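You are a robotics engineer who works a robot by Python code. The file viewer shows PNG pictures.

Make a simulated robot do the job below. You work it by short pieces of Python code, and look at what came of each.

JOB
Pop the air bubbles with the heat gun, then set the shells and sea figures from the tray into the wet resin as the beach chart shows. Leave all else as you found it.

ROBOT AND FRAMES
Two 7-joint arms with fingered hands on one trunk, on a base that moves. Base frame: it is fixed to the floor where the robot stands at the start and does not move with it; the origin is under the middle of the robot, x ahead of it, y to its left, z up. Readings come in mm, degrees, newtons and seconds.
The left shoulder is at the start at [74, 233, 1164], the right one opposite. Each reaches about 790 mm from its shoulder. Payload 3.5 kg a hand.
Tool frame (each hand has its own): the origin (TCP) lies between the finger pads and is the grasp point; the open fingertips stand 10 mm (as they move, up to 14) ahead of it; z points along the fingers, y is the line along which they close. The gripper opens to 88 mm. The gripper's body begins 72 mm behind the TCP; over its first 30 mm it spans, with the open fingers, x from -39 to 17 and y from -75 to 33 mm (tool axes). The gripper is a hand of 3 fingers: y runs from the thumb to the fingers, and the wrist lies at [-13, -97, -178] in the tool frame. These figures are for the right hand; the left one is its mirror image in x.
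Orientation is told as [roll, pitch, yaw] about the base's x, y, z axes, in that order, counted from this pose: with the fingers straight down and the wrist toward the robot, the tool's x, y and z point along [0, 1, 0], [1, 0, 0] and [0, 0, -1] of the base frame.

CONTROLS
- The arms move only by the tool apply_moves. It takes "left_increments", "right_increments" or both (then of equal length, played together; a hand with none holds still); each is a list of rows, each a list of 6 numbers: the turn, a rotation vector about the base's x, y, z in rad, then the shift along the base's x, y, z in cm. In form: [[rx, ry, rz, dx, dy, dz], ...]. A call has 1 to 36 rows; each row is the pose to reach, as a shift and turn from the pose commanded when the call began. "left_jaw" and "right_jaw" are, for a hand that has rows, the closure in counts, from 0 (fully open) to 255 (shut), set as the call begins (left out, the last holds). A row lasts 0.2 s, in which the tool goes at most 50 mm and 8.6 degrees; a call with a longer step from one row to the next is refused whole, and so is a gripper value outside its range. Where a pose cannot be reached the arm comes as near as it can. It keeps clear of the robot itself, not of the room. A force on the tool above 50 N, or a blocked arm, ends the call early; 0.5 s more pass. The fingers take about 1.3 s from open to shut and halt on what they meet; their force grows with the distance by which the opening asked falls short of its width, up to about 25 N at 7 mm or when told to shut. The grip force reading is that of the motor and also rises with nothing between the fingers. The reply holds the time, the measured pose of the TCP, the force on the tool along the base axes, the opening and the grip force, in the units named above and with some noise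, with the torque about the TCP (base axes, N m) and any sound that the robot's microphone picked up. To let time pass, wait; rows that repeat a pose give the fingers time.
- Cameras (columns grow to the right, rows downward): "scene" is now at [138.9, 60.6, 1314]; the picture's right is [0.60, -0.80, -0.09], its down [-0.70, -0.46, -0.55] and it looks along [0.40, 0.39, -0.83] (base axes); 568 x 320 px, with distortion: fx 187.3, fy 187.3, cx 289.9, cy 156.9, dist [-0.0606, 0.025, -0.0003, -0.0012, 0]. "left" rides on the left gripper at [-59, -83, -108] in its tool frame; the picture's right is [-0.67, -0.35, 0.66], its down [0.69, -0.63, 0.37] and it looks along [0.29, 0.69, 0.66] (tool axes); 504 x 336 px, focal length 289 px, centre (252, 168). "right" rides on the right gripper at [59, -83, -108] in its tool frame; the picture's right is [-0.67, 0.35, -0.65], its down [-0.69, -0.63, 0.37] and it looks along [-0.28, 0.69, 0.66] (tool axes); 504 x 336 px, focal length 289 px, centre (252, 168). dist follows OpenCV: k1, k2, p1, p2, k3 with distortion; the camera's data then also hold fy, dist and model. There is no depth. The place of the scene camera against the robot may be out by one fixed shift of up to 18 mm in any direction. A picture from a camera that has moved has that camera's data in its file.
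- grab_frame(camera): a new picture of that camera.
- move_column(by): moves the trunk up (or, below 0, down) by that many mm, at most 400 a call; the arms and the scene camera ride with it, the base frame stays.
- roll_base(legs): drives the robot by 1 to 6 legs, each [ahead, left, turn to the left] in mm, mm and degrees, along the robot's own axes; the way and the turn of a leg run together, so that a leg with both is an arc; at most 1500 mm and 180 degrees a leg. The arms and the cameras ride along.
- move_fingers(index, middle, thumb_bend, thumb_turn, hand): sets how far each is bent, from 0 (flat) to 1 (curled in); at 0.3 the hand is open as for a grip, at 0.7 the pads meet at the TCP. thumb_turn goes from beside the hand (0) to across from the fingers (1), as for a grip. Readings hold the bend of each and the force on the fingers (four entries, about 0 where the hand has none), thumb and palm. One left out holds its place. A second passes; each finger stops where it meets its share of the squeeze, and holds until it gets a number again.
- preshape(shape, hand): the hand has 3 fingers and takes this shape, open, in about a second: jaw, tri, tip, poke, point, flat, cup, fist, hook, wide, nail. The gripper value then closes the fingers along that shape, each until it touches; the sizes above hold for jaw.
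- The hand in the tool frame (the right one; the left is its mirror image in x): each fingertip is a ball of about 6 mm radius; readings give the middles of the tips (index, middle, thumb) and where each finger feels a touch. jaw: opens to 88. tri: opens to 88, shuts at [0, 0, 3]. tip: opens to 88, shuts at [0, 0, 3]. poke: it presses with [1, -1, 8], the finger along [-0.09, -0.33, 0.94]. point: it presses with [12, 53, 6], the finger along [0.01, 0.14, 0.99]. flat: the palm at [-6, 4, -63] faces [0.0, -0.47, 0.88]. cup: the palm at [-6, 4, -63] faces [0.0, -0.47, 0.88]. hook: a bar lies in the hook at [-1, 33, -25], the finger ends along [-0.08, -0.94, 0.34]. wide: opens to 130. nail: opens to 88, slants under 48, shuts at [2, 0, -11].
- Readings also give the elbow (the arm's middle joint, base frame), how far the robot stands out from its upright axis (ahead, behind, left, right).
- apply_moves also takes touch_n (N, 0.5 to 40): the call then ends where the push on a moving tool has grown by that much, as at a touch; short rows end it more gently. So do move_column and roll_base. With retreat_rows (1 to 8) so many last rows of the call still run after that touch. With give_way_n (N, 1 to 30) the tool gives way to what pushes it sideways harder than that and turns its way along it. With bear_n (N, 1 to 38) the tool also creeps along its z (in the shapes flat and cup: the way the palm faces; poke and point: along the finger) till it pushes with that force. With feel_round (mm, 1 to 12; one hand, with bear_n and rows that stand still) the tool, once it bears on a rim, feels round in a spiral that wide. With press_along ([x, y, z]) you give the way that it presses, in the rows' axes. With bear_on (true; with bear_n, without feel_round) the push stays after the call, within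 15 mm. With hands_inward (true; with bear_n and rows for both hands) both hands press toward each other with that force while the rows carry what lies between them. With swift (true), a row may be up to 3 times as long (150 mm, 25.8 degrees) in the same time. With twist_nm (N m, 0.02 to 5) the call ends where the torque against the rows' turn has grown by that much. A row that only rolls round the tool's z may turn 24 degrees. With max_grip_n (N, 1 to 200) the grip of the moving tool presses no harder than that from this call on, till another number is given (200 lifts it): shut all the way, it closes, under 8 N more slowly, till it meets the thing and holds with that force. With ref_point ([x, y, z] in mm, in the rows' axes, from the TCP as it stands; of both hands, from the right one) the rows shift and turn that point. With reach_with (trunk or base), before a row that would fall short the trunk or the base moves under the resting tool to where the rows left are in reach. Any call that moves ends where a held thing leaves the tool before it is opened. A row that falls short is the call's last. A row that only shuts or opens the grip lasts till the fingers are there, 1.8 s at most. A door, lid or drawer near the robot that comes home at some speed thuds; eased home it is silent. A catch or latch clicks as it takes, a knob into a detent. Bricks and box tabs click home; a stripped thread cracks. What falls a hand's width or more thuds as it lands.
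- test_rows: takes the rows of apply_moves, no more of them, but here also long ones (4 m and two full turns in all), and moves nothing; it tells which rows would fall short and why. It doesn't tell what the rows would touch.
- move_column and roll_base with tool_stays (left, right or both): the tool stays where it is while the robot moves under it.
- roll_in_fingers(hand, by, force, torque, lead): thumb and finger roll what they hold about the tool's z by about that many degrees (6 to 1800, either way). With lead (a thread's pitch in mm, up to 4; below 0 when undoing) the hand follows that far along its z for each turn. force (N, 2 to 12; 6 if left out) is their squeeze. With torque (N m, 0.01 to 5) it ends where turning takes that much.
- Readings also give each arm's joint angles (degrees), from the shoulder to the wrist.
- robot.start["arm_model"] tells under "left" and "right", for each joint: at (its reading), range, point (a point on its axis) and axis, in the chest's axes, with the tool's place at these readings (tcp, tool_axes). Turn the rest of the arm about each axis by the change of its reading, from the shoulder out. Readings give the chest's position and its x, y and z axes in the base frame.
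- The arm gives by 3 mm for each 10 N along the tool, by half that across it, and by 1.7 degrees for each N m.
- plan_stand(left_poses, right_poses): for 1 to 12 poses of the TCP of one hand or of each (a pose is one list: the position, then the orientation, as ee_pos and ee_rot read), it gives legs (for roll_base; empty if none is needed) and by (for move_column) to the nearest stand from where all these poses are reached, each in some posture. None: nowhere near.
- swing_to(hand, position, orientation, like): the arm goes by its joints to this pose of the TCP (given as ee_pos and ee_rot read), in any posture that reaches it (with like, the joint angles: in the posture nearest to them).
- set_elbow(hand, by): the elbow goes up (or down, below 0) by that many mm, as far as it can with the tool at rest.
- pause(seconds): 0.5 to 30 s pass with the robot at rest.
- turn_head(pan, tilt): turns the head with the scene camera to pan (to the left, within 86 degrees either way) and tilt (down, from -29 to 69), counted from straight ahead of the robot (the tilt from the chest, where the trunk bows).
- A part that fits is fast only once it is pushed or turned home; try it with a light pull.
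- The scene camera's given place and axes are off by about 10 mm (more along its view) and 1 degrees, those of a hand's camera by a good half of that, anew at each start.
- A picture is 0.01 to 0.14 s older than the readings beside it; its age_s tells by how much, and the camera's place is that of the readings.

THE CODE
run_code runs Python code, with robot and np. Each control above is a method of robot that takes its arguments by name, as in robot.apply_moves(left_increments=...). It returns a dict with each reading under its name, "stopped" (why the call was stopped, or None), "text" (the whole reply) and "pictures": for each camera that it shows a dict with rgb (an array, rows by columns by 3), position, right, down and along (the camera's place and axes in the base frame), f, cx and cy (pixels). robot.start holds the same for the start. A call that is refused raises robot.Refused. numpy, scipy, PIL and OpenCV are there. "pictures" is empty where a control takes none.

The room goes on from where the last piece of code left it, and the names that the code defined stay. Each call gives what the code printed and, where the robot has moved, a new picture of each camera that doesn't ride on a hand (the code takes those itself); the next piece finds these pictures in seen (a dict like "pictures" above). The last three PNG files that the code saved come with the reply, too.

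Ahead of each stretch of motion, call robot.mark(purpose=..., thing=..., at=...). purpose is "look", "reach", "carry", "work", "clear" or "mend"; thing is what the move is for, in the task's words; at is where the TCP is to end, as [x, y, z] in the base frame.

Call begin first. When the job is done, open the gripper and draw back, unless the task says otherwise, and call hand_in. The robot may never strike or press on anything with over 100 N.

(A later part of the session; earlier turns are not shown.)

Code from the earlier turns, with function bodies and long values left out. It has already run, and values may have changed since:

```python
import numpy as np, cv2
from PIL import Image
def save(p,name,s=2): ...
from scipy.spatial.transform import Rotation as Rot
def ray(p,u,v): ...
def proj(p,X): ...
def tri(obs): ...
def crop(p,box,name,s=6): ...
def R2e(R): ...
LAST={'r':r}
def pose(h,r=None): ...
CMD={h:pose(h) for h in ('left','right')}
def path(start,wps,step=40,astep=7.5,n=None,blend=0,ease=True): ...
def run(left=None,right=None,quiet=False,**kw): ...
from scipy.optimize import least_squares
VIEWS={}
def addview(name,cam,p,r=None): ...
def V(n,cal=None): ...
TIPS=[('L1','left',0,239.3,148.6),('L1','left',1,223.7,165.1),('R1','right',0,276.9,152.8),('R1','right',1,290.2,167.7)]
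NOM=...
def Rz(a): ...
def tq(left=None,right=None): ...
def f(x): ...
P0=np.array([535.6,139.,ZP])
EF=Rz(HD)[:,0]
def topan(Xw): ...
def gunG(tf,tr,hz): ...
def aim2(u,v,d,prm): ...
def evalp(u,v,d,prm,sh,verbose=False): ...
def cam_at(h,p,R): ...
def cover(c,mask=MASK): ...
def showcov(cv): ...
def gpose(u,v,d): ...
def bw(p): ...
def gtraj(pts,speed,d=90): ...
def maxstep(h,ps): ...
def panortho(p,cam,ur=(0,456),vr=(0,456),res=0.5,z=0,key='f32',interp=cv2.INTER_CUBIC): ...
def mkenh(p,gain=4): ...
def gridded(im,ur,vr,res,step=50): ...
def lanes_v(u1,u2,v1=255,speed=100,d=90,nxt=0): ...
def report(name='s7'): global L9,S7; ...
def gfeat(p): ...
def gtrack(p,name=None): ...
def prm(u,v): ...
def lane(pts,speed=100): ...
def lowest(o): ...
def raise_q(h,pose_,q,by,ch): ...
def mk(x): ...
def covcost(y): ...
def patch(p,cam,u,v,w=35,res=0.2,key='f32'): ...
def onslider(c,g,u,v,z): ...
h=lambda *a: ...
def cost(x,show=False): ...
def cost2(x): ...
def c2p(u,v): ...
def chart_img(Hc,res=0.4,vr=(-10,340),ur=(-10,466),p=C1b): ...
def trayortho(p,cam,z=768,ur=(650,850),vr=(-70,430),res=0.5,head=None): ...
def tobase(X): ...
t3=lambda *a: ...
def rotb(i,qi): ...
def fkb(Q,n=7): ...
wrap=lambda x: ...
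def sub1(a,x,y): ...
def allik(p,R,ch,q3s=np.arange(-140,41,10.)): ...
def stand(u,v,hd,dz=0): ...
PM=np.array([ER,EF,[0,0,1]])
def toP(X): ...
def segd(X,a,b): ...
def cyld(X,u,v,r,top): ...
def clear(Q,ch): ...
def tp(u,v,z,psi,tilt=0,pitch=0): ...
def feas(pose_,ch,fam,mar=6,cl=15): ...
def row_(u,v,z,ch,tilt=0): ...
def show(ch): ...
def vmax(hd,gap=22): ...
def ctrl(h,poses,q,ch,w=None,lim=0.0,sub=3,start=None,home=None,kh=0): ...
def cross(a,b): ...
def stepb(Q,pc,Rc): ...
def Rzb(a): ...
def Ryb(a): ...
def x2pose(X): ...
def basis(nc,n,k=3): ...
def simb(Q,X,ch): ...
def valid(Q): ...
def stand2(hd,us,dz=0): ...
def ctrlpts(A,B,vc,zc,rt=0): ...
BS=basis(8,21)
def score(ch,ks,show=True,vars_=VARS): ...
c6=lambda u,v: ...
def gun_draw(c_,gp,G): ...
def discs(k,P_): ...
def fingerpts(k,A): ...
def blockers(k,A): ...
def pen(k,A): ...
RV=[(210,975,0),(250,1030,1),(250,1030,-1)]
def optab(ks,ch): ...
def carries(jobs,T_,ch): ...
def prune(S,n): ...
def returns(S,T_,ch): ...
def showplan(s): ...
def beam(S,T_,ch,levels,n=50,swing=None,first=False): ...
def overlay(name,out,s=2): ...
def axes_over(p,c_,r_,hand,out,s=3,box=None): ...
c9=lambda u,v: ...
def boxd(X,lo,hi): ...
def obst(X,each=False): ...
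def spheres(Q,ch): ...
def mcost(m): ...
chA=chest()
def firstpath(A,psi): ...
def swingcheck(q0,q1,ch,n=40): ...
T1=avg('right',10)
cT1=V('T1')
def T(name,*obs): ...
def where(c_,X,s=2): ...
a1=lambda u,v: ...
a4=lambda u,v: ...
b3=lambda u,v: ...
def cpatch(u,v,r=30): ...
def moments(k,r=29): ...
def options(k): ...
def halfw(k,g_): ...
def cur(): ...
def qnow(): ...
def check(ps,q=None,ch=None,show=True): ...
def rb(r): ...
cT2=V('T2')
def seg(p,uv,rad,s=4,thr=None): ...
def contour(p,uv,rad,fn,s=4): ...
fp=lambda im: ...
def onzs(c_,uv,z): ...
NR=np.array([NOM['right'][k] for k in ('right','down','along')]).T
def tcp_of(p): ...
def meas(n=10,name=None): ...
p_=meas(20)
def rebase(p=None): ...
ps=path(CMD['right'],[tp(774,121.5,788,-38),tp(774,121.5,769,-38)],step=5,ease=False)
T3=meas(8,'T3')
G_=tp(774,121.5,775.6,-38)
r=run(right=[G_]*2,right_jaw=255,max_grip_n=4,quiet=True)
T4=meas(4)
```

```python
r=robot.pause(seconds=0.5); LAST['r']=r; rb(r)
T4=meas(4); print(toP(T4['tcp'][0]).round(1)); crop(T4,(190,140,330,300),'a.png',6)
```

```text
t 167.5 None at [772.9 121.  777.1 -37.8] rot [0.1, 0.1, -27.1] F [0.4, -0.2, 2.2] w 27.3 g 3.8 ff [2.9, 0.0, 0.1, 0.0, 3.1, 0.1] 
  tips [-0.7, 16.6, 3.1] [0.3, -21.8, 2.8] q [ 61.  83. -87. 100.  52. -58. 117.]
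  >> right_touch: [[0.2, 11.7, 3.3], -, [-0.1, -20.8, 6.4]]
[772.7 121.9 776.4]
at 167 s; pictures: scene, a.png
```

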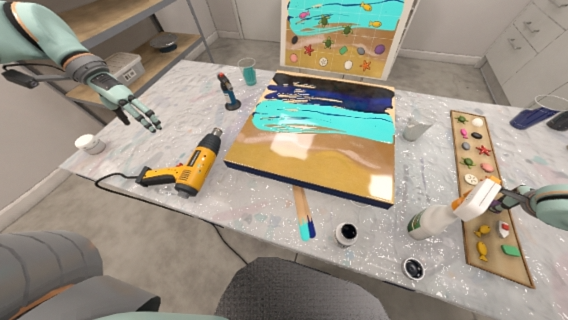

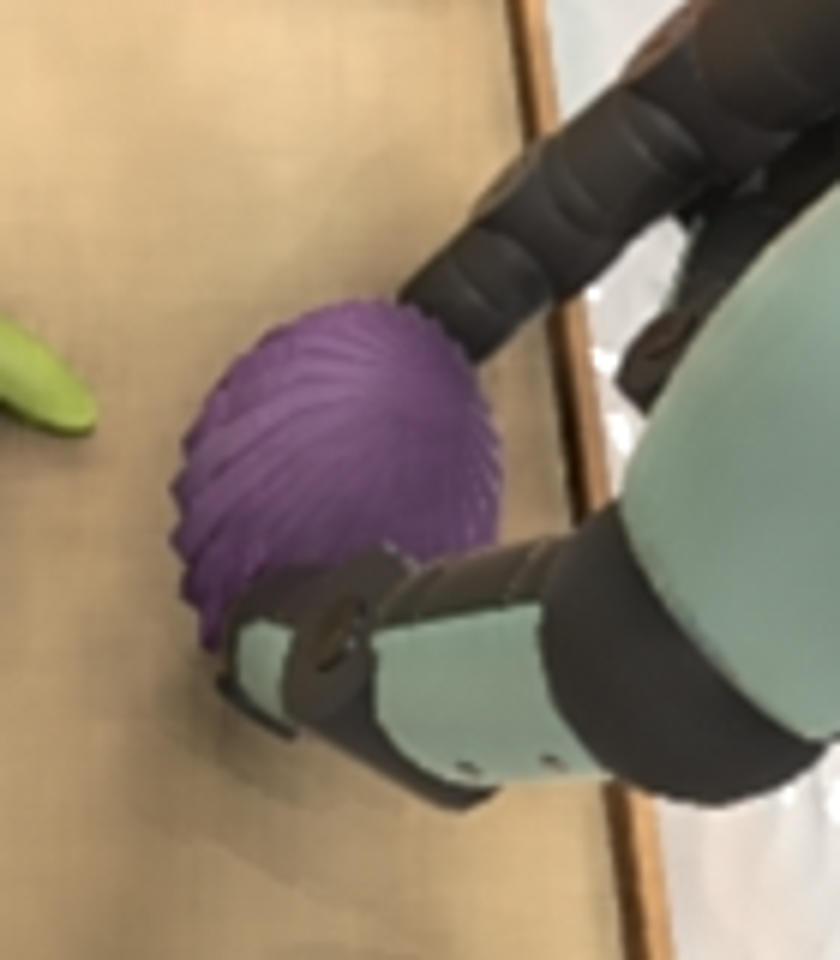

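```python
cT3=V('T3'); addview('T4','right',T4); cT4=V('T4')
# rim height: outer/inner top edges of right rim in T2 and T1
def lineplane(c_,a,b):
    o,d1=ray(c_,*a); _,d2=ray(c_,*b); n=np.cross(d1,d2); return n/np.linalg.norm(n),o
def line2(o1,o2,v):
    (n1,p1),(n2,p2)=o1,o2; return toP(np.linalg.solve([n1,n2,EF],[n1@p1,n2@p2,EF@P0+v])).round(1)
print('right rim top',line2(lineplane(cT1,t3(400,945),t3(800,733)),lineplane(cT2,t3(740,100),t3(800,700)),120),'left',line2(lineplane(cT1,t3(100,494),t3(800,421)),lineplane(cT2,t3(307,100),t3(170,800)),120))
cn=contour(T4,(190+350/6,140+450/6),45,fp); X=onzs(cT4,cn[::2],768); cn3=contour(T3,t3(745,650),45,fp); X3=onzs(cT3,cn3[::2],768)
im=np.full((600,600,3),255,np.uint8)
for Y,col in ((X,(255,0,0)),(X3,(0,0,255))): cv2.polylines(im,[np.c_[(Y[:,0]-745)*10,(152-Y[:,1])*10].astype(np.int32)],True,col,1)
Image.fromarray(im).save('a.png')
for psi in (-70,-80,-90,-97):
    A=(769.5,118,776,psi,0); ps=path(CMD['right'],[tp(773,121,792,-38),tp(769.5,118,792,psi),tp(*A)]); Q=check(ps)
    for vr in RV:
        Qe,m=simb(Q[-1:],BS@ctrlpts(np.array([A],float),np.array([[416,112,880,psi+121,0]],float),*vr),chA); print('   ',psi,Qe[0].round(),{k:round(float(v[0])) for k,v in m.items()})
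```

```text
right rim top [804.4 120.  769.6] left [688.7 120.  769. ]
n 7 err 0.0 cl {'bottle': 18} mar 24 q7 dq 7 end [ 65.  75. -87.  95.  72. -86. 148.]
    -70 [ 73.  61. -72. 113.  81. -53.  37.] {'mar': 25, 'cl': 31, 'err': 2, 'jm': 9, 'rows': 17, 'q6': 53, 'selfc': 233, 'ez': 1109}
    -70 [ 67.  60. -65. 113.  81. -59.  35.] {'mar': 25, 'cl': 36, 'err': 3, 'jm': 10, 'rows': 21, 'q6': 59, 'selfc': 232, 'ez': 1086}
    -70 [ 73.  62. -72. 113.  81. -53.  37.] {'mar': 27, 'cl': 41, 'err': 4, 'jm': 11, 'rows': 19, 'q6': 53, 'selfc': 235, 'ez': 1109}
n 8 err 0.0 cl {'bottle': 15} mar 15 q7 dq 7 end [ 67.  72. -87.  91.  79. -93. 157.]
    -80 [ 72.  61. -71. 116.  72. -59.  55.] {'mar': 16, 'cl': 30, 'err': 2, 'jm': 8, 'rows': 17, 'q6': 59, 'selfc': 224, 'ez': 1104}
    -80 [ 66.  59. -64. 115.  73. -65.  53.] {'mar': 16, 'cl': 37, 'err': 3, 'jm': 9, 'rows': 21, 'q6': 65, 'selfc': 224, 'ez': 1080}
    -80 [ 72.  61. -71. 116.  72. -60.  55.] {'mar': 18, 'cl': 39, 'err': 4, 'jm': 11, 'rows': 19, 'q6': 60, 'selfc': 226, 'ez': 1103}
n 9 err 0.0 cl {'bottle': 16} mar 7 q7 dq 7 end [ 68.  69. -87.  87.  87. -98. 165.]
    -90 [ 72.  59. -71. 118.  67. -68.  72.] {'mar': 8, 'cl': 33, 'err': 2, 'jm': 8, 'rows': 17, 'q6': 68, 'selfc': 220, 'ez': 1099}
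    -90 [ 66.  57. -64. 118.  68. -73.  69.] {'mar': 7, 'cl': 33, 'err': 3, 'jm': 9, 'rows': 21, 'q6': 73, 'selfc': 219, 'ez': 1074}
    -90 [ 72.  59. -71. 118.  67. -68.  72.] {'mar': 9, 'cl': 41, 'err': 4, 'jm': 10, 'rows': 19, 'q6': 68, 'selfc': 221, 'ez': 1099}
n 10 err 0.0 cl {'bottle': 16} mar 2 q7 dq 7 end [  69.   68.  -88.   84.   92. -102.  170.]
    -97 [ 72.  58. -71. 119.  66. -74.  82.] {'mar': 2, 'cl': 39, 'err': 2, 'jm': 8, 'rows': 17, 'q6': 74, 'selfc': 211, 'ez': 1096}
    -97 [ 66.  56. -63. 119.  67. -79.  80.] {'mar': 1, 'cl': 31, 'err': 4, 'jm': 9, 'rows': 21, 'q6': 79, 'selfc': 209, 'ez': 1069}
    -97 [ 72.  58. -71. 119.  66. -74.  83.] {'mar': 3, 'cl': 42, 'err': 4, 'jm': 10, 'rows': 19, 'q6': 74, 'selfc': 212, 'ez': 1097}
at 167 s; pictures: a.png
```

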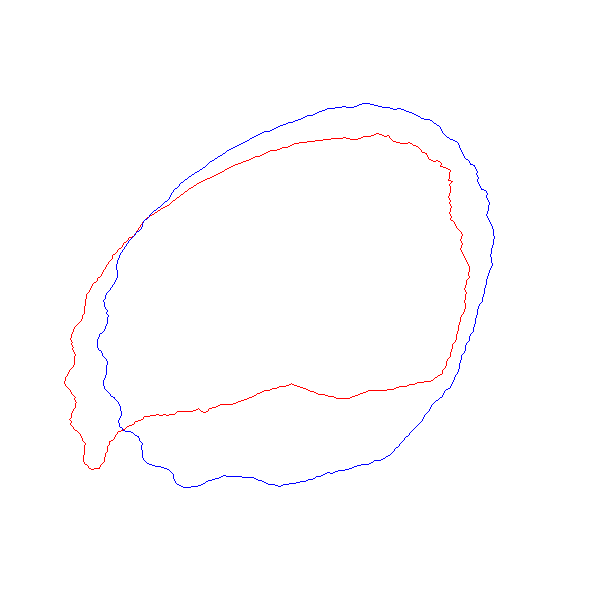

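```python
for psi,ti in ((-85,-15),(-85,-25),(-92,-15),(-92,-25),(-92,15),(-80,-25)):
    A=(771,120,776,psi,ti); ps=path(CMD['right'],[tp(773,121,792,-38),tp(771,120,792,psi,ti),tp(*A)]); print(psi,ti); Q=check(ps)
    S,rad=spheres(Q,chA); d=obst(S,True)['bottle']-rad; print('    by sphere',d.min(0).round()[3:16],d[-1].round()[3:16])
    for vr in RV[::2]:
        Qe,m=simb(Q[-1:],BS@ctrlpts(np.array([A],float),np.array([[416,112,880,psi+124,ti]],float),*vr),chA); print('   ',Qe[0].round(),{k:round(float(v[0])) for k,v in m.items()})
A=(771,120,776,80,0); ps=path(CMD['right'],[tp(773,121,792,-38),tp(771,120,792,80,0),tp(*A)]); Q=check(ps)
```

```text
-85 -15
n 9 err 0.0 cl {'bottle': 22} mar 22 q7 dq 8 end [  72.   63.  -91.   75.   97. -105.  149.]
    by sphere [151. 157. 120.  84.  55.  48.  26.  51.  21.  79.  72.  94. 118.] [151. 157. 120.  84.  55.  48.  53.  84.  45.  97. 160. 148. 133.]
    [ 74.  56. -75. 121.  61. -78.  69.] {'mar': 22, 'cl': 41, 'err': 2, 'jm': 8, 'rows': 18, 'q6': 78, 'selfc': 194, 'ez': 1100}
    [ 74.  56. -75. 121.  61. -78.  69.] {'mar': 23, 'cl': 41, 'err': 4, 'jm': 9, 'rows': 20, 'q6': 76, 'selfc': 196, 'ez': 1100}
-85 -25
n 9 err 0.0 cl {'bottle': 25} mar 29 q7 dq 10 end [  74.   56.  -93.   63.  106. -112.  142.]
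    by sphere [126. 123.  89.  60.  46.  48.  27.  54.  23.  81.  72.  94. 118.] [126. 123.  89.  60.  46.  59.  78. 108.  70. 112. 176. 165. 142.]
    [ 77.  52. -79. 122.  57. -89.  76.] {'mar': 25, 'cl': 38, 'err': 2, 'jm': 9, 'rows': 18, 'q6': 89, 'selfc': 171, 'ez': 1099}
    [ 77.  52. -79. 122.  57. -89.  76.] {'mar': 25, 'cl': 38, 'err': 4, 'jm': 8, 'rows': 20, 'q6': 83, 'selfc': 173, 'ez': 1100}
-92 -15
n 10 err 0.0 cl {'bottle': 24} mar 18 q7 dq 8 end [  73.   61.  -91.   71.  103. -108.  154.]
    by sphere [144. 148. 112.  79.  56.  50.  27.  52.  22.  80.  72.  94. 118.] [144. 148. 112.  79.  56.  55.  65.  95.  57. 104. 172. 158. 136.]
    [ 75.  54. -75. 121.  62. -85.  79.] {'mar': 18, 'cl': 41, 'err': 2, 'jm': 9, 'rows': 18, 'q6': 85, 'selfc': 187, 'ez': 1097}
    [ 76.  54. -76. 121.  62. -85.  79.] {'mar': 18, 'cl': 42, 'err': 4, 'jm': 9, 'rows': 20, 'q6': 82, 'selfc': 189, 'ez': 1099}
-92 -25
n 10 err 0.0 cl {'bottle': 27} mar 25 q7 dq 9 end [  74.   54.  -93.   57.  111. -115.  145.]
    by sphere [118. 112.  80.  56.  50.  51.  29.  55.  25.  82.  72.  94. 119.] [118. 112.  80.  56.  50.  69.  92. 121.  85. 121. 191. 176. 148.]
    [ 78.  50. -79. 121.  61. -97.  85.] {'mar': 25, 'cl': 41, 'err': 2, 'jm': 9, 'rows': 18, 'q6': 97, 'selfc': 166, 'ez': 1097}
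    [ 78.  50. -80. 121.  61. -97.  85.] {'mar': 25, 'cl': 42, 'err': 4, 'jm': 8, 'rows': 20, 'q6': 91, 'selfc': 168, 'ez': 1100}
-92 15
n 10 err 0.1 cl {'bottle': 6} mar 3 q7 dq 28 end [  34.   64.  -42.   95.   64. -110.  169.]
    by sphere [189. 208. 169. 129.  86.  45.   6.  31.   5.  66.  72.  93. 107.] [189. 208. 169. 129.  86.  45.   9.  35.   8.  74. 117. 111. 107.]
    [ 46.  48. -36. 112.  81. -78.  51.] {'mar': 3, 'cl': 1, 'err': 2, 'jm': 9, 'rows': 18, 'q6': 78, 'selfc': 239, 'ez': 985}
    [ 45.  47. -35. 112.  81. -79.  51.] {'mar': 4, 'cl': 0, 'err': 5, 'jm': 11, 'rows': 20, 'q6': 79, 'selfc': 241, 'ez': 982}
-80 -25
n 9 err 0.0 cl {'bottle': 23} mar 31 q7 dq 9 end [  74.   58.  -93.   67.  102. -110.  140.]
    by sphere [132. 131.  96.  63.  45.  45.  26.  53.  22.  80.  72.  93. 118.] [132. 131.  96.  63.  45.  52.  68.  98.  60. 106. 165. 157. 139.]
    [ 76.  54. -79. 123.  55. -83.  69.] {'mar': 24, 'cl': 38, 'err': 2, 'jm': 9, 'rows': 18, 'q6': 83, 'selfc': 175, 'ez': 1101}
    [ 76.  54. -78. 123.  55. -83.  69.] {'mar': 24, 'cl': 37, 'err': 4, 'jm': 9, 'rows': 20, 'q6': 78, 'selfc': 178, 'ez': 1099}
n 18 err 4.7 cl {'bottle': 55, 'box': 62} mar 1 q3 dq 41 end [  85.   62. -143.   48.   -4.   77.   27.]
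at 167 s; pictures: none, as the robot has not moved
```

```python
p0_=CMD['right']
ps=[p0_]+path(p0_,[tp(774,121.5,792,-38),tp(795,143,800,-64,-9),tp(770.6,120.5,794,-94,-18)],step=25,blend=12); Q=check(ps); print(tq(right=ps))
robot.mark(purpose='mend',thing='purple shell (new grip, crosswise)',at=tp(770.6,120.5,776,0)[0].round().tolist())
r=run(right=ps,right_jaw=142,quiet=True); rb(r)
T5=meas(8,'T5'); print(toP(T5['tcp'][0]).round(1)); save(T5,'T5.png',3)
```

```text
n 11 err 0.0 cl {'bottle': 43} mar 19 q7 dq 8 end [  75.   60.  -92.   68.  109. -113.  153.]
every row is in reach
t 170.9 None at [769.7 121.  793.5 -94.1] rot [-17.9, 0.0, -83.4] F [-0.1, 0.5, -0.4] w 39.5 g 0.0 ff [0.1, 0.0, 0.1, 0.1, 0.0, 0.1] 
  tips [-1.0, 26.6, 3.0] [0.3, -25.7, 2.1] q [  74.   61.  -90.   69.  108. -114.  154.]
[768.6 121.4 792.9]
at 171 s; pictures: scene, T5.png
```

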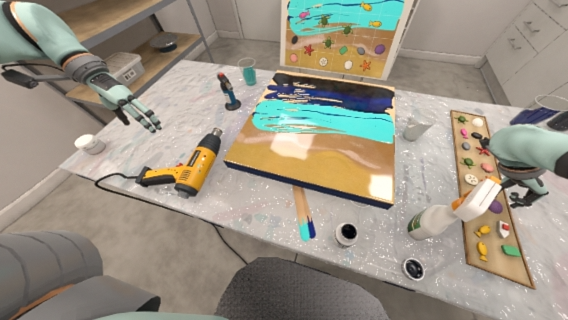

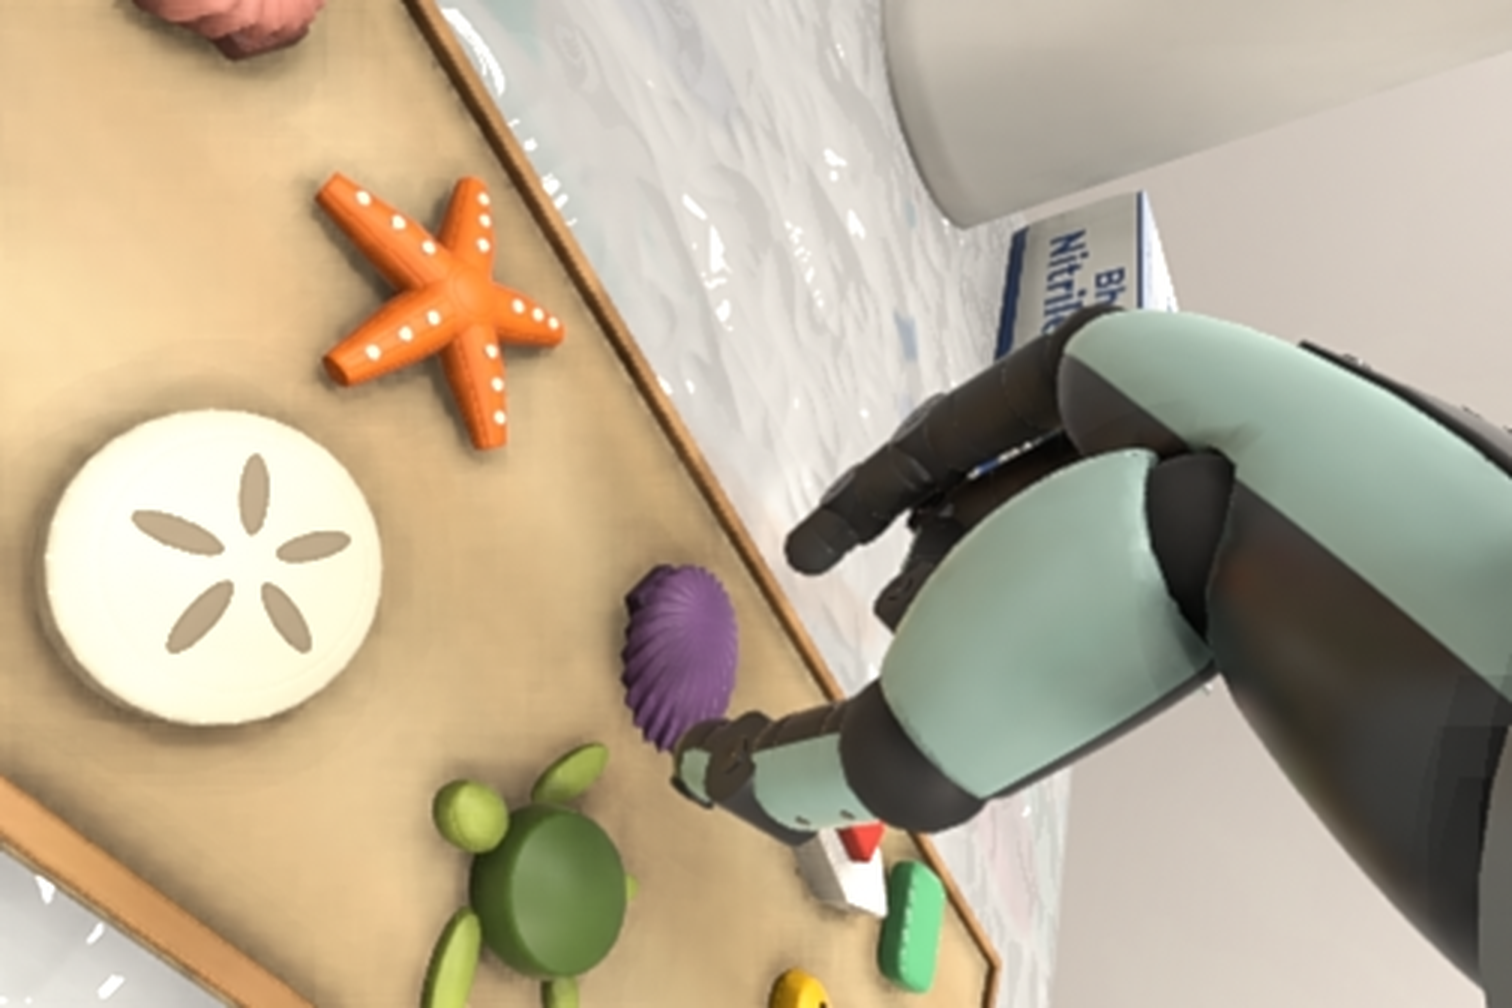

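```python
def W3(X): return np.array(X,float)@PM+[P0[0],P0[1],0]
def orth(p,c_,u,v,z,r=30,res=0.15):
    us=np.arange(u-r,u+r,res); vs=np.arange(v+r,v-r,-res); U_,V_=np.meshgrid(us,vs); X=W3(np.stack([U_.ravel(),V_.ravel(),np.full(U_.size,z)],1)); uv=proj(c_,X).astype(np.float32)
    uv[(X-c_['position'])@c_['along']<=0]=-99
    src=p['f32'] if 'f32' in p else p['rgb'].astype(np.float32)
    return cv2.remap(src,uv[:,0].reshape(U_.shape),uv[:,1].reshape(U_.shape),cv2.INTER_CUBIC)
def blobs(m,wt,u,v,r,res,amin,amax):
    n,lab,st,cen=cv2.connectedComponentsWithStats(m.astype(np.uint8)); out=[]
    for i in range(1,n):
        if amin<st[i,4]*res*res<amax:
            y,x=np.nonzero(lab==i); w_=wt[y,x]; out.append((u-r+res*np.average(x,weights=w_),v+r-res*np.average(y,weights=w_)))
    return np.array(out)
FT={}; tiles=[]
for nm in ('T1','T2','T3','T5'):
    p_=VIEWS[nm]['p']; c_=V(nm)
    im=orth(p_,c_,724.6,190.7,774,20); b=im[...,2]; d=np.hypot(*np.meshgrid(*[np.arange(im.shape[0])*.15-20]*2)); thr=0.5*(np.percentile(b[d<13],80)+np.percentile(b[d<13],4))
    Pt=blobs((b<thr)&(d<15),np.maximum(1,thr-b),724.6,190.7,20,.15,6,40)
    for x in Pt:
        k=int(round((np.degrees(np.arctan2(*(x-Pt.mean(0))[::-1]))-37)/72))%5; FT.setdefault(('d',k),[]).append((nm,*proj(c_,W3([*x,774]))[0]))
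    im2=orth(p_,c_,776.5,195,773,28); b=im2[...,2]; bg=cv2.morphologyEx(b,cv2.MORPH_OPEN,np.ones((25,25))); org=cv2.morphologyEx(((im2[...,0]-im2[...,1])>70).astype(np.uint8),cv2.MORPH_CLOSE,np.ones((21,21)))
    Dt=blobs((b-bg>45)&(org>0),b-bg,776.5,195,28,.15,0.5,9)
    for x in Dt:
        e=x-[776.5,195]; k=int(round((np.degrees(np.arctan2(e[1],e[0]))-27)/72))%5; FT.setdefault(('s',k,nm),[]).append((np.linalg.norm(e),*proj(c_,W3([*x,773]))[0]))
    print(nm,len(Pt),Pt.mean(0).round(1),len(Dt)); tiles.append(np.vstack([cv2.resize(im,(374,374)),cv2.resize(im2,(374,374))]))
Image.fromarray(np.clip(np.hstack(tiles),0,255).astype(np.uint8)).save('a.png')
TRK=[v for k,v in FT.items() if k[0]=='d']; tmp={}
for k,v in FT.items():
    if k[0]=='s' and len(v)==3:
        for j,x in enumerate(sorted(v)): tmp.setdefault((k[1],j),[]).append((k[2],x[1],x[2]))
TRK+=[v for v in tmp.values() if len(v)>=3]
for t in TRK: X,e=tri([(V(n),u,v) for n,u,v in t]); print(toP(X).round(1),e)
print(TIPS)
```

```text
T1 5 [724.3 191. ] 14
T2 5 [725.1 190. ] 12
T3 5 [724.9 189.7] 11
T5 5 [724.1 190.8] 14
[721.9 197.9 773.8] [0.7, 0.6, 0.6, 0.5]
[731.  195.4 773.7] [0.7, 0.6, 0.6, 0.6]
[716.8 190.  773.7] [0.7, 0.5, 0.6, 0.6]
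[731.5 186.1 773.7] [0.7, 0.5, 0.5, 0.6]
[722.7 182.7 773.7] [0.6, 0.5, 0.5, 0.6]
[767.3 195.5 775.9] [0.6, 0.3, 0.4]
[762.5 196.2 774.7] [0.4, 0.2, 0.3]
[757.5 196.9 773. ] [0.5, 0.2, 0.4]
[782.7 188.8 774.8] [0.7, 0.6, 0.4, 0.5]
[786.1 185.3 773.8] [0.8, 0.6, 0.3, 0.4]
[789.6 181.8 772. ] [0.8, 0.5, 0.3, 0.4]
[772.4 187.1 775. ] [0.7, 0.5, 0.4, 0.5]
[770.2 182.7 773.8] [0.6, 0.7, 0.3, 0.7]
[768.  178.2 772. ] [0.6, 0.6, 0.3, 0.7]
[('L1', 'left', 0, 239.3, 148.6), ('L1', 'left', 1, 223.7, 165.1), ('R1', 'right', 0, 276.9, 152.8), ('R1', 'right', 1, 290.2, 167.7), ('R4', 'right', 0, 255.66666666666669, 208.66666666666666)]
at 171 s; pictures: a.png
```

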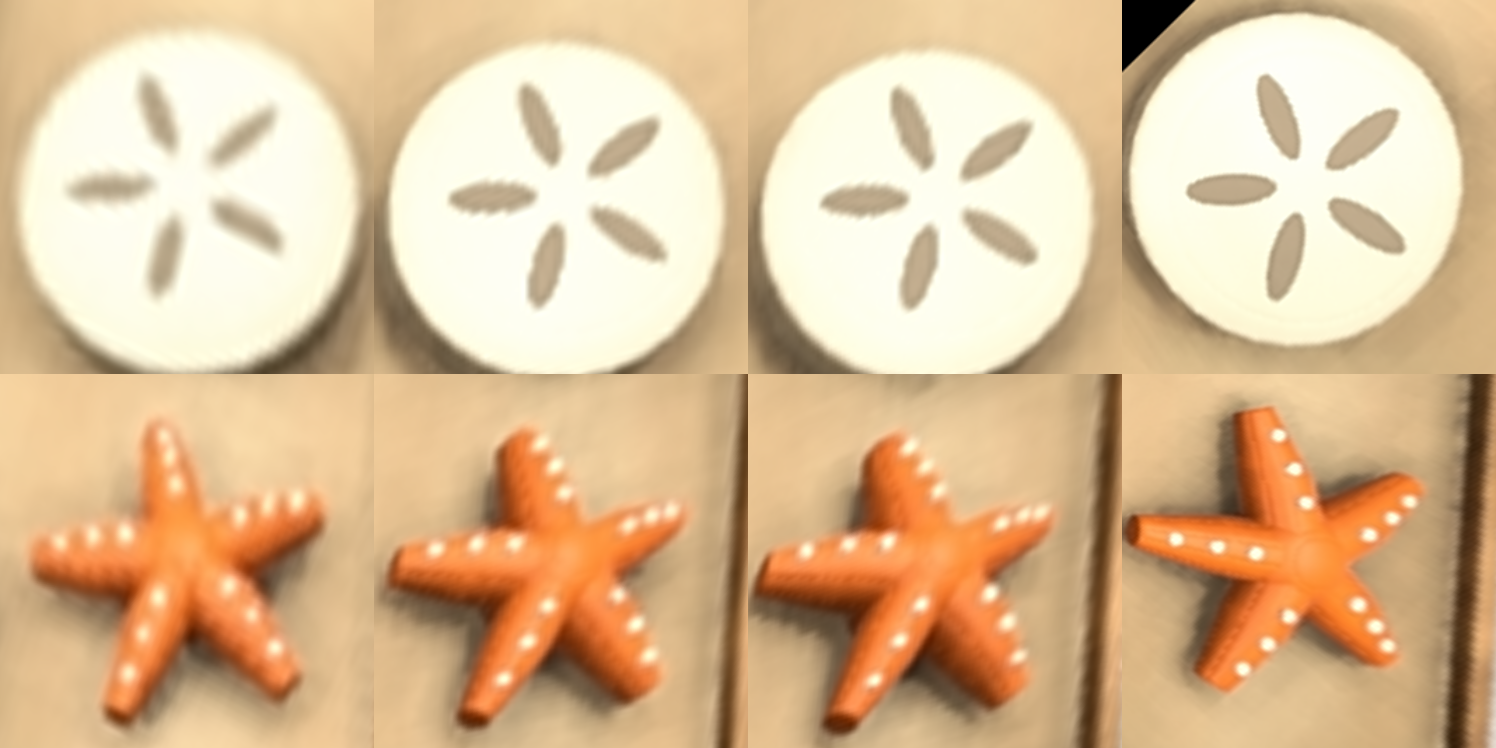

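```python
cT5=V('T5')
def landing(p,c_,x,w,z,r=45,res=0.12,name='a.png',extra=None):
    im=np.clip(orth(p,c_,x[0],x[1],z,r,res),0,255).astype(np.uint8); P_,R_=tp(*x)
    for s,col in ((1,(255,0,0)),(-1,(0,0,255))):
        t=toP(P_+R_@[0,s*(w/2+6),2.7]); cv2.circle(im,(int((t[0]-x[0]+r)/res),int((x[1]+r-t[1])/res)),int(6/res),col,1)
    for k in range(-4,5):
        cv2.drawMarker(im,(int((r+10*k)/res),int(r/res)),(0,0,0),0,6,1); cv2.drawMarker(im,(int(r/res),int((r+10*k)/res)),(0,0,0),0,6,1)
    if name: Image.fromarray(im).save(name)
    return im
x=(770.8,120,778,-90,-18)
Image.fromarray(np.hstack([landing(T5,cT5,x,39.5,770,name=None),landing(T4,cT4,x,39.5,770,name=None)])).save('a.png')
crop(T5,(160,170,290,290),'b.png',8)
```

```text
at 171 s; pictures: a.png, b.png
```

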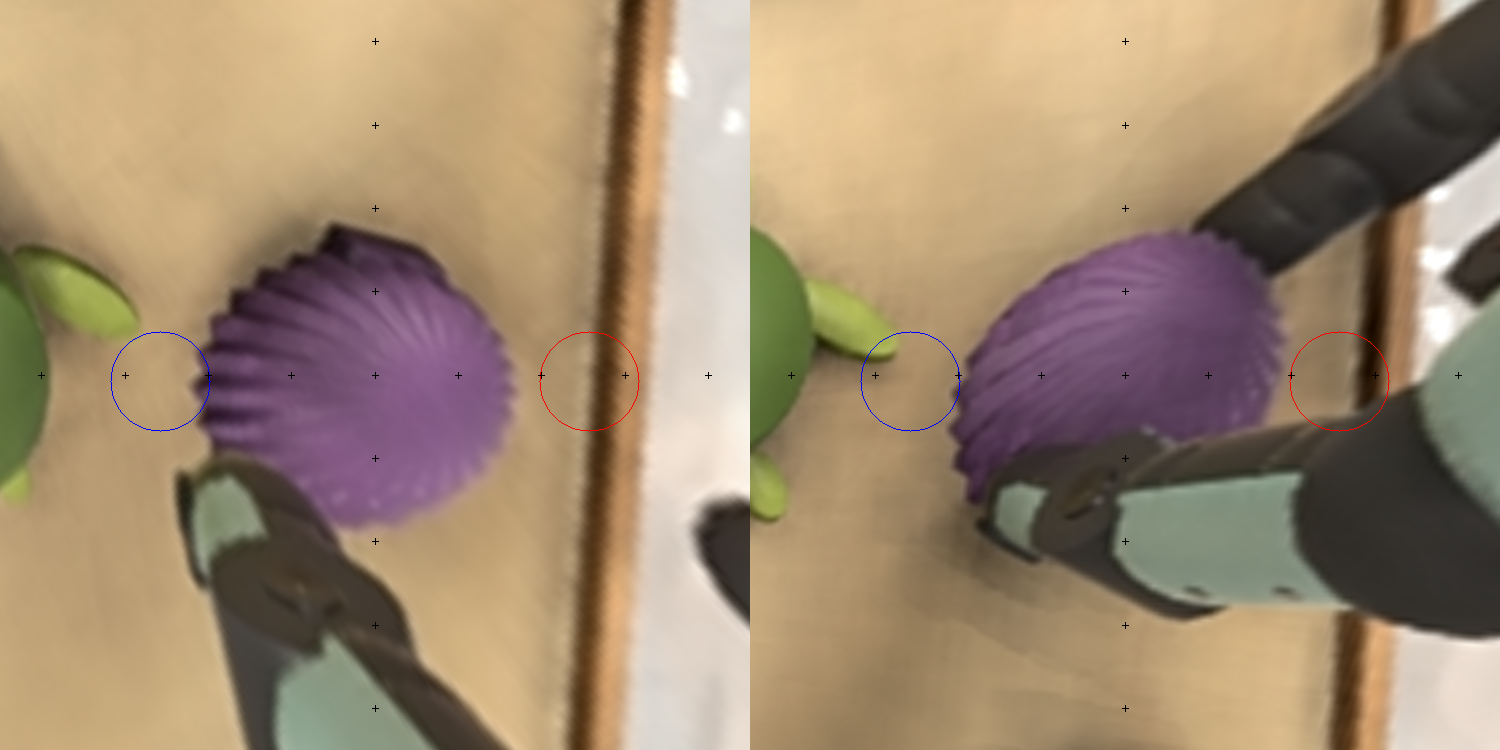

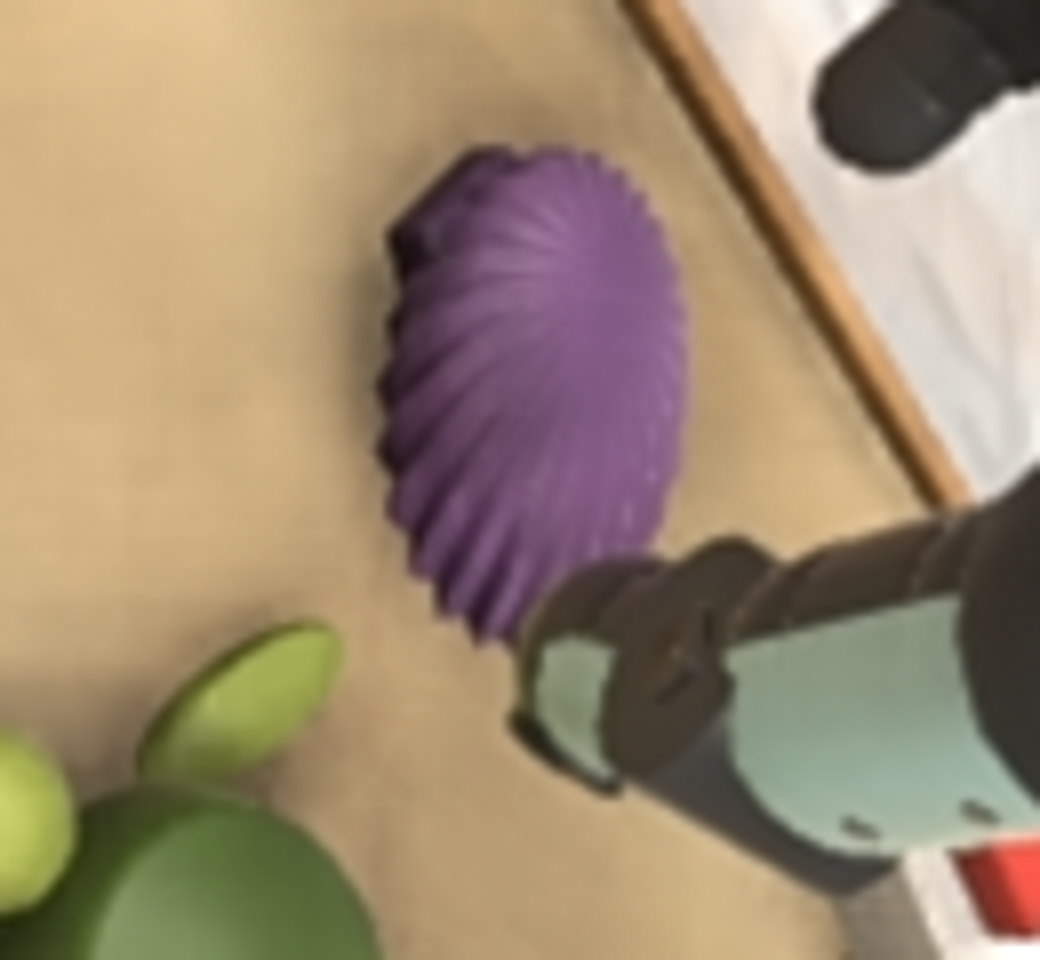

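```python
robot.mark(purpose='reach',thing='purple shell',at=tp(768.8,118,776,0)[0].round().tolist())
G_=tp(769.6,117.8,776.4,-94,-18)
r=run(right=path(CMD['right'],[tp(769.6,117.8,786,-94,-18),G_],step=5,ease=False),touch_n=1.5,quiet=True); rb(r)
r=run(right=[CMD['right']],right_jaw=255,max_grip_n=4,quiet=True); rb(r)
T6=meas(4); print(toP(T6['tcp'][0]).round(1)); crop(T6,(190,140,330,300),'a.png',6)
```

```text
t 172.1 None at [769.4 118.2 777.2 -94.1] rot [-17.9, 0.0, -83.4] F [-0.4, 0.5, -0.5] w 39.5 g 0.1 ff [0.1, 0.0, 0.0, 0.0, 0.0, 0.1] 
  tips [-1.0, 26.6, 3.0] [0.3, -25.7, 2.1] q [  73.   60.  -90.   68.  107. -112.  154.]
t 174.2 None at [770.  118.6 777.7 -93.9] rot [-17.9, 0.0, -83.2] F [-0.6, 0.6, 2.9] w 25.7 g 3.2 ff [1.9, 0.0, 0.0, 0.1, 2.8, 0.0] 
  tips [1.4, 15.7, 3.3] [0.6, -18.0, 2.5] q [  73.   60.  -90.   68.  107. -112.  154.]
  >> right_touch: [[2.1, 13.4, 5.0], -, [1.6, -16.2, 3.7]]
[768.2 118.9 776. ]
at 174 s; pictures: scene, a.png
```

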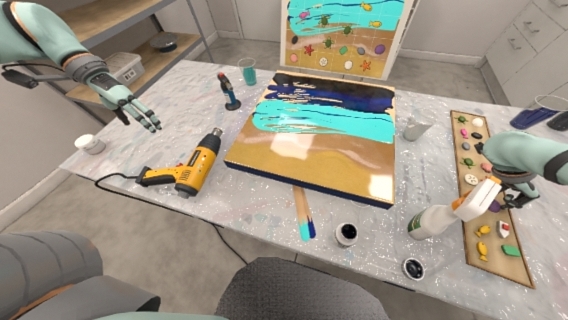

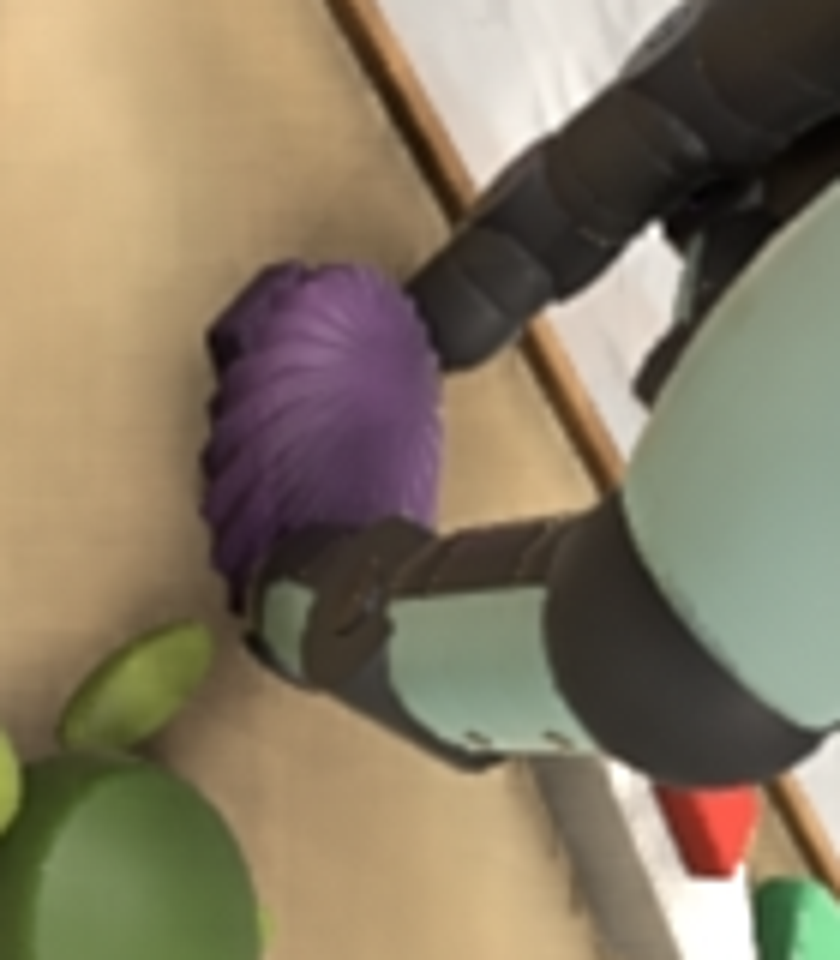

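```python
robot.mark(purpose='carry',thing='purple shell',at=tp(416.3,112.3,880,0)[0].round().tolist())
p_,R_=CMD['right']
r=run(right=[(p_+[0,0,4],R_),(p_+[0,0,12],R_)],quiet=True); rb(r)
T7=meas(4); print(toP(T7['tcp'][0]).round(1)); crop(T7,(190,140,330,300),'a.png',6)
```

```text
resync right
t 175.2 stopped in row 2 (right hand): the held thing left the tool; the commanded pose is now the measured one at [769.5 119.2 788.9 -94. ] rot [-18.0, -0.1, -83.3] F [0.8, -0.3, -0.1] w 12.7 g 0.1 ff [0.0, 0.0, 0.1, 0.0, 0.1, 0.0] 
  tips [-0.4, 11.8, 3.1] [0.0, -13.6, 3.2] q [  74.   61.  -90.   70.  108. -113.  155.]
  >> stopped in row 2 (right hand): the held thing left the tool; the commanded pose is now the measured one
[767.4 117.7 786.8]
at 175 s; pictures: scene, a.png
```

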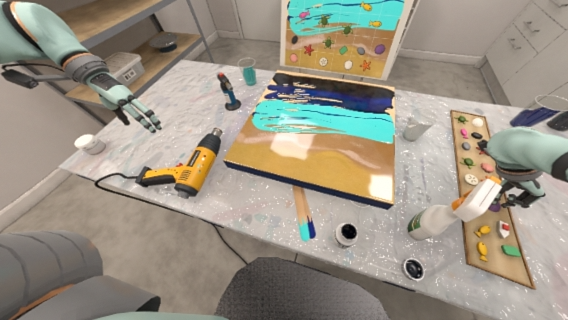

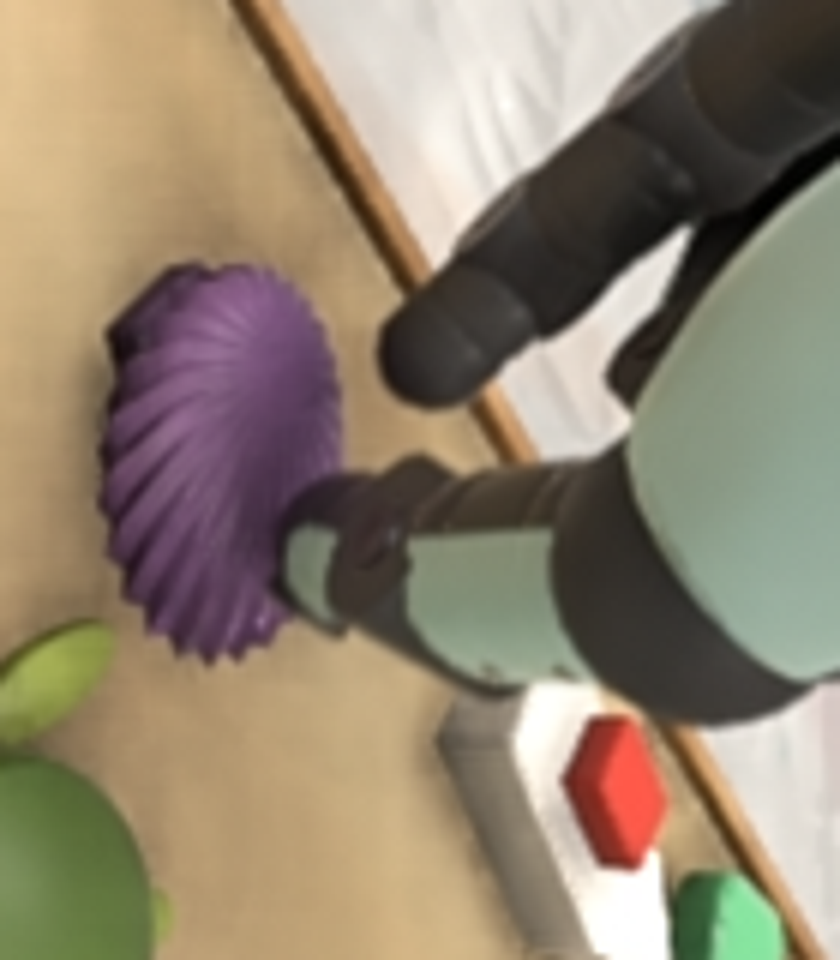

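```python
addview('T7','right',T7); cT7=V('T7')
fpk=lambda im:(im[...,0]>1.25*im[...,1])&(im[...,2]>0.80*im[...,1])
OBS=[('T1',0,t3(504,757),fp),('T2',0,t3(682,685),fp),('T3',0,t3(745,650),fp),('T5',1,t3(680,650),fp),('T7',2,(190+225/6,140+450/6),fp)]
dirs=np.radians(np.arange(0,360,10)); DV=np.c_[np.cos(dirs),np.sin(dirs)]
sup=[]
for nm,pi,uv,fn in OBS:
    cn=contour(VIEWS[nm]['p'],uv,48,lambda im:(im[...,2]>im[...,1]+3)&(im[...,0]>im[...,1]+12)); s_=(cn@DV.T).max(0); ok=np.ones(36,bool); dg=np.degrees(dirs)
    if nm in('T2','T3'): ok=~((dg>25)&(dg<135))
    if nm=='T5': ok=~((dg>10)&(dg<115))
    if nm=='T7': ok=~((dg>0)&(dg<85))
    sup.append((V(nm),pi,s_,ok))
th=np.linspace(0,2*np.pi,48,endpoint=False); ph=np.linspace(0,np.pi/2,14)
def shellpts(a,b,xa,hh,e1,e2):
    s=np.cos(ph)**e1; z=hh*np.sin(ph)**e2
    return np.stack([xa+np.outer(s,a*np.cos(th)-xa),np.outer(s,b*np.sin(th)),np.repeat(z[:,None],48,1)],-1).reshape(-1,3)
def res_(x):
    Pm=shellpts(*x[:6]); out=[]
    for c_,pi,s_,ok in sup:
        u,v,hd=x[7+3*pi:10+3*pi]; X=Pm@Rz(hd).T+[u,v,x[6]]; out.append(((proj(c_,W3(X))@DV.T).max(0)-s_)[ok])
    return np.r_[np.concatenate(out),(x[6]-765.7)/0.7,(x[12]-75)/3,(x[15]-75)/3]
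s=least_squares(res_,[19,17,6,12,1,1,765.7,774,121,83,768.5,116,75,768.5,116,75],loss='soft_l1'); print(s.x.round(2),np.std(s.fun).round(2))
a,b,xa,hh,e1,e2=s.x[:6]; print('flank profile',[(round(b*np.cos(t)**e1,1),round(hh*np.sin(t)**e2,1)) for t in ph[:-1]])
crop(T7,(225,165,300,255),'a.png',11); crop(T1,(190,255,290,330),'b.png',10); crop(T1,(262,125,345,190),'c.png',12)
```

```text
code163:14: RuntimeWarning: divide by zero encountered in power
  s=np.cos(ph)**e1; z=hh*np.sin(ph)**e2
code163:19: RuntimeWarning: invalid value encountered in matmul
  u,v,hd=x[7+3*pi:10+3*pi]; X=Pm@Rz(hd).T+[u,v,x[6]]; out.append(((proj(c_,W3(X))@DV.T).max(0)-s_)[ok])
[1.8520e+01 1.7280e+01 1.8830e+01 7.7600e+00 2.8000e-01 2.5300e+00
 7.6722e+02 7.7346e+02 1.1981e+02 7.0420e+01 7.6900e+02 1.1629e+02
 7.3100e+01 7.6454e+02 1.1891e+02 7.3950e+01] 0.73
flank profile [(np.float64(17.3), np.float64(0.0)), (np.float64(17.2), np.float64(0.0)), (np.float64(17.1), np.float64(0.2)), (np.float64(17.0), np.float64(0.6)), (np.float64(16.7), np.float64(1.1)), (np.float64(16.4), np.float64(1.9)), (np.float64(16.0), np.float64(2.7)), (np.float64(15.4), np.float64(3.7)), (np.float64(14.8), np.float64(4.7)), (np.float64(14.0), np.float64(5.7)), (np.float64(13.0), np.float64(6.5)), (np.float64(11.7), np.float64(7.2)), (np.float64(9.7), np.float64(7.6))]
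at 175 s; pictures: a.png, b.png, c.png
```

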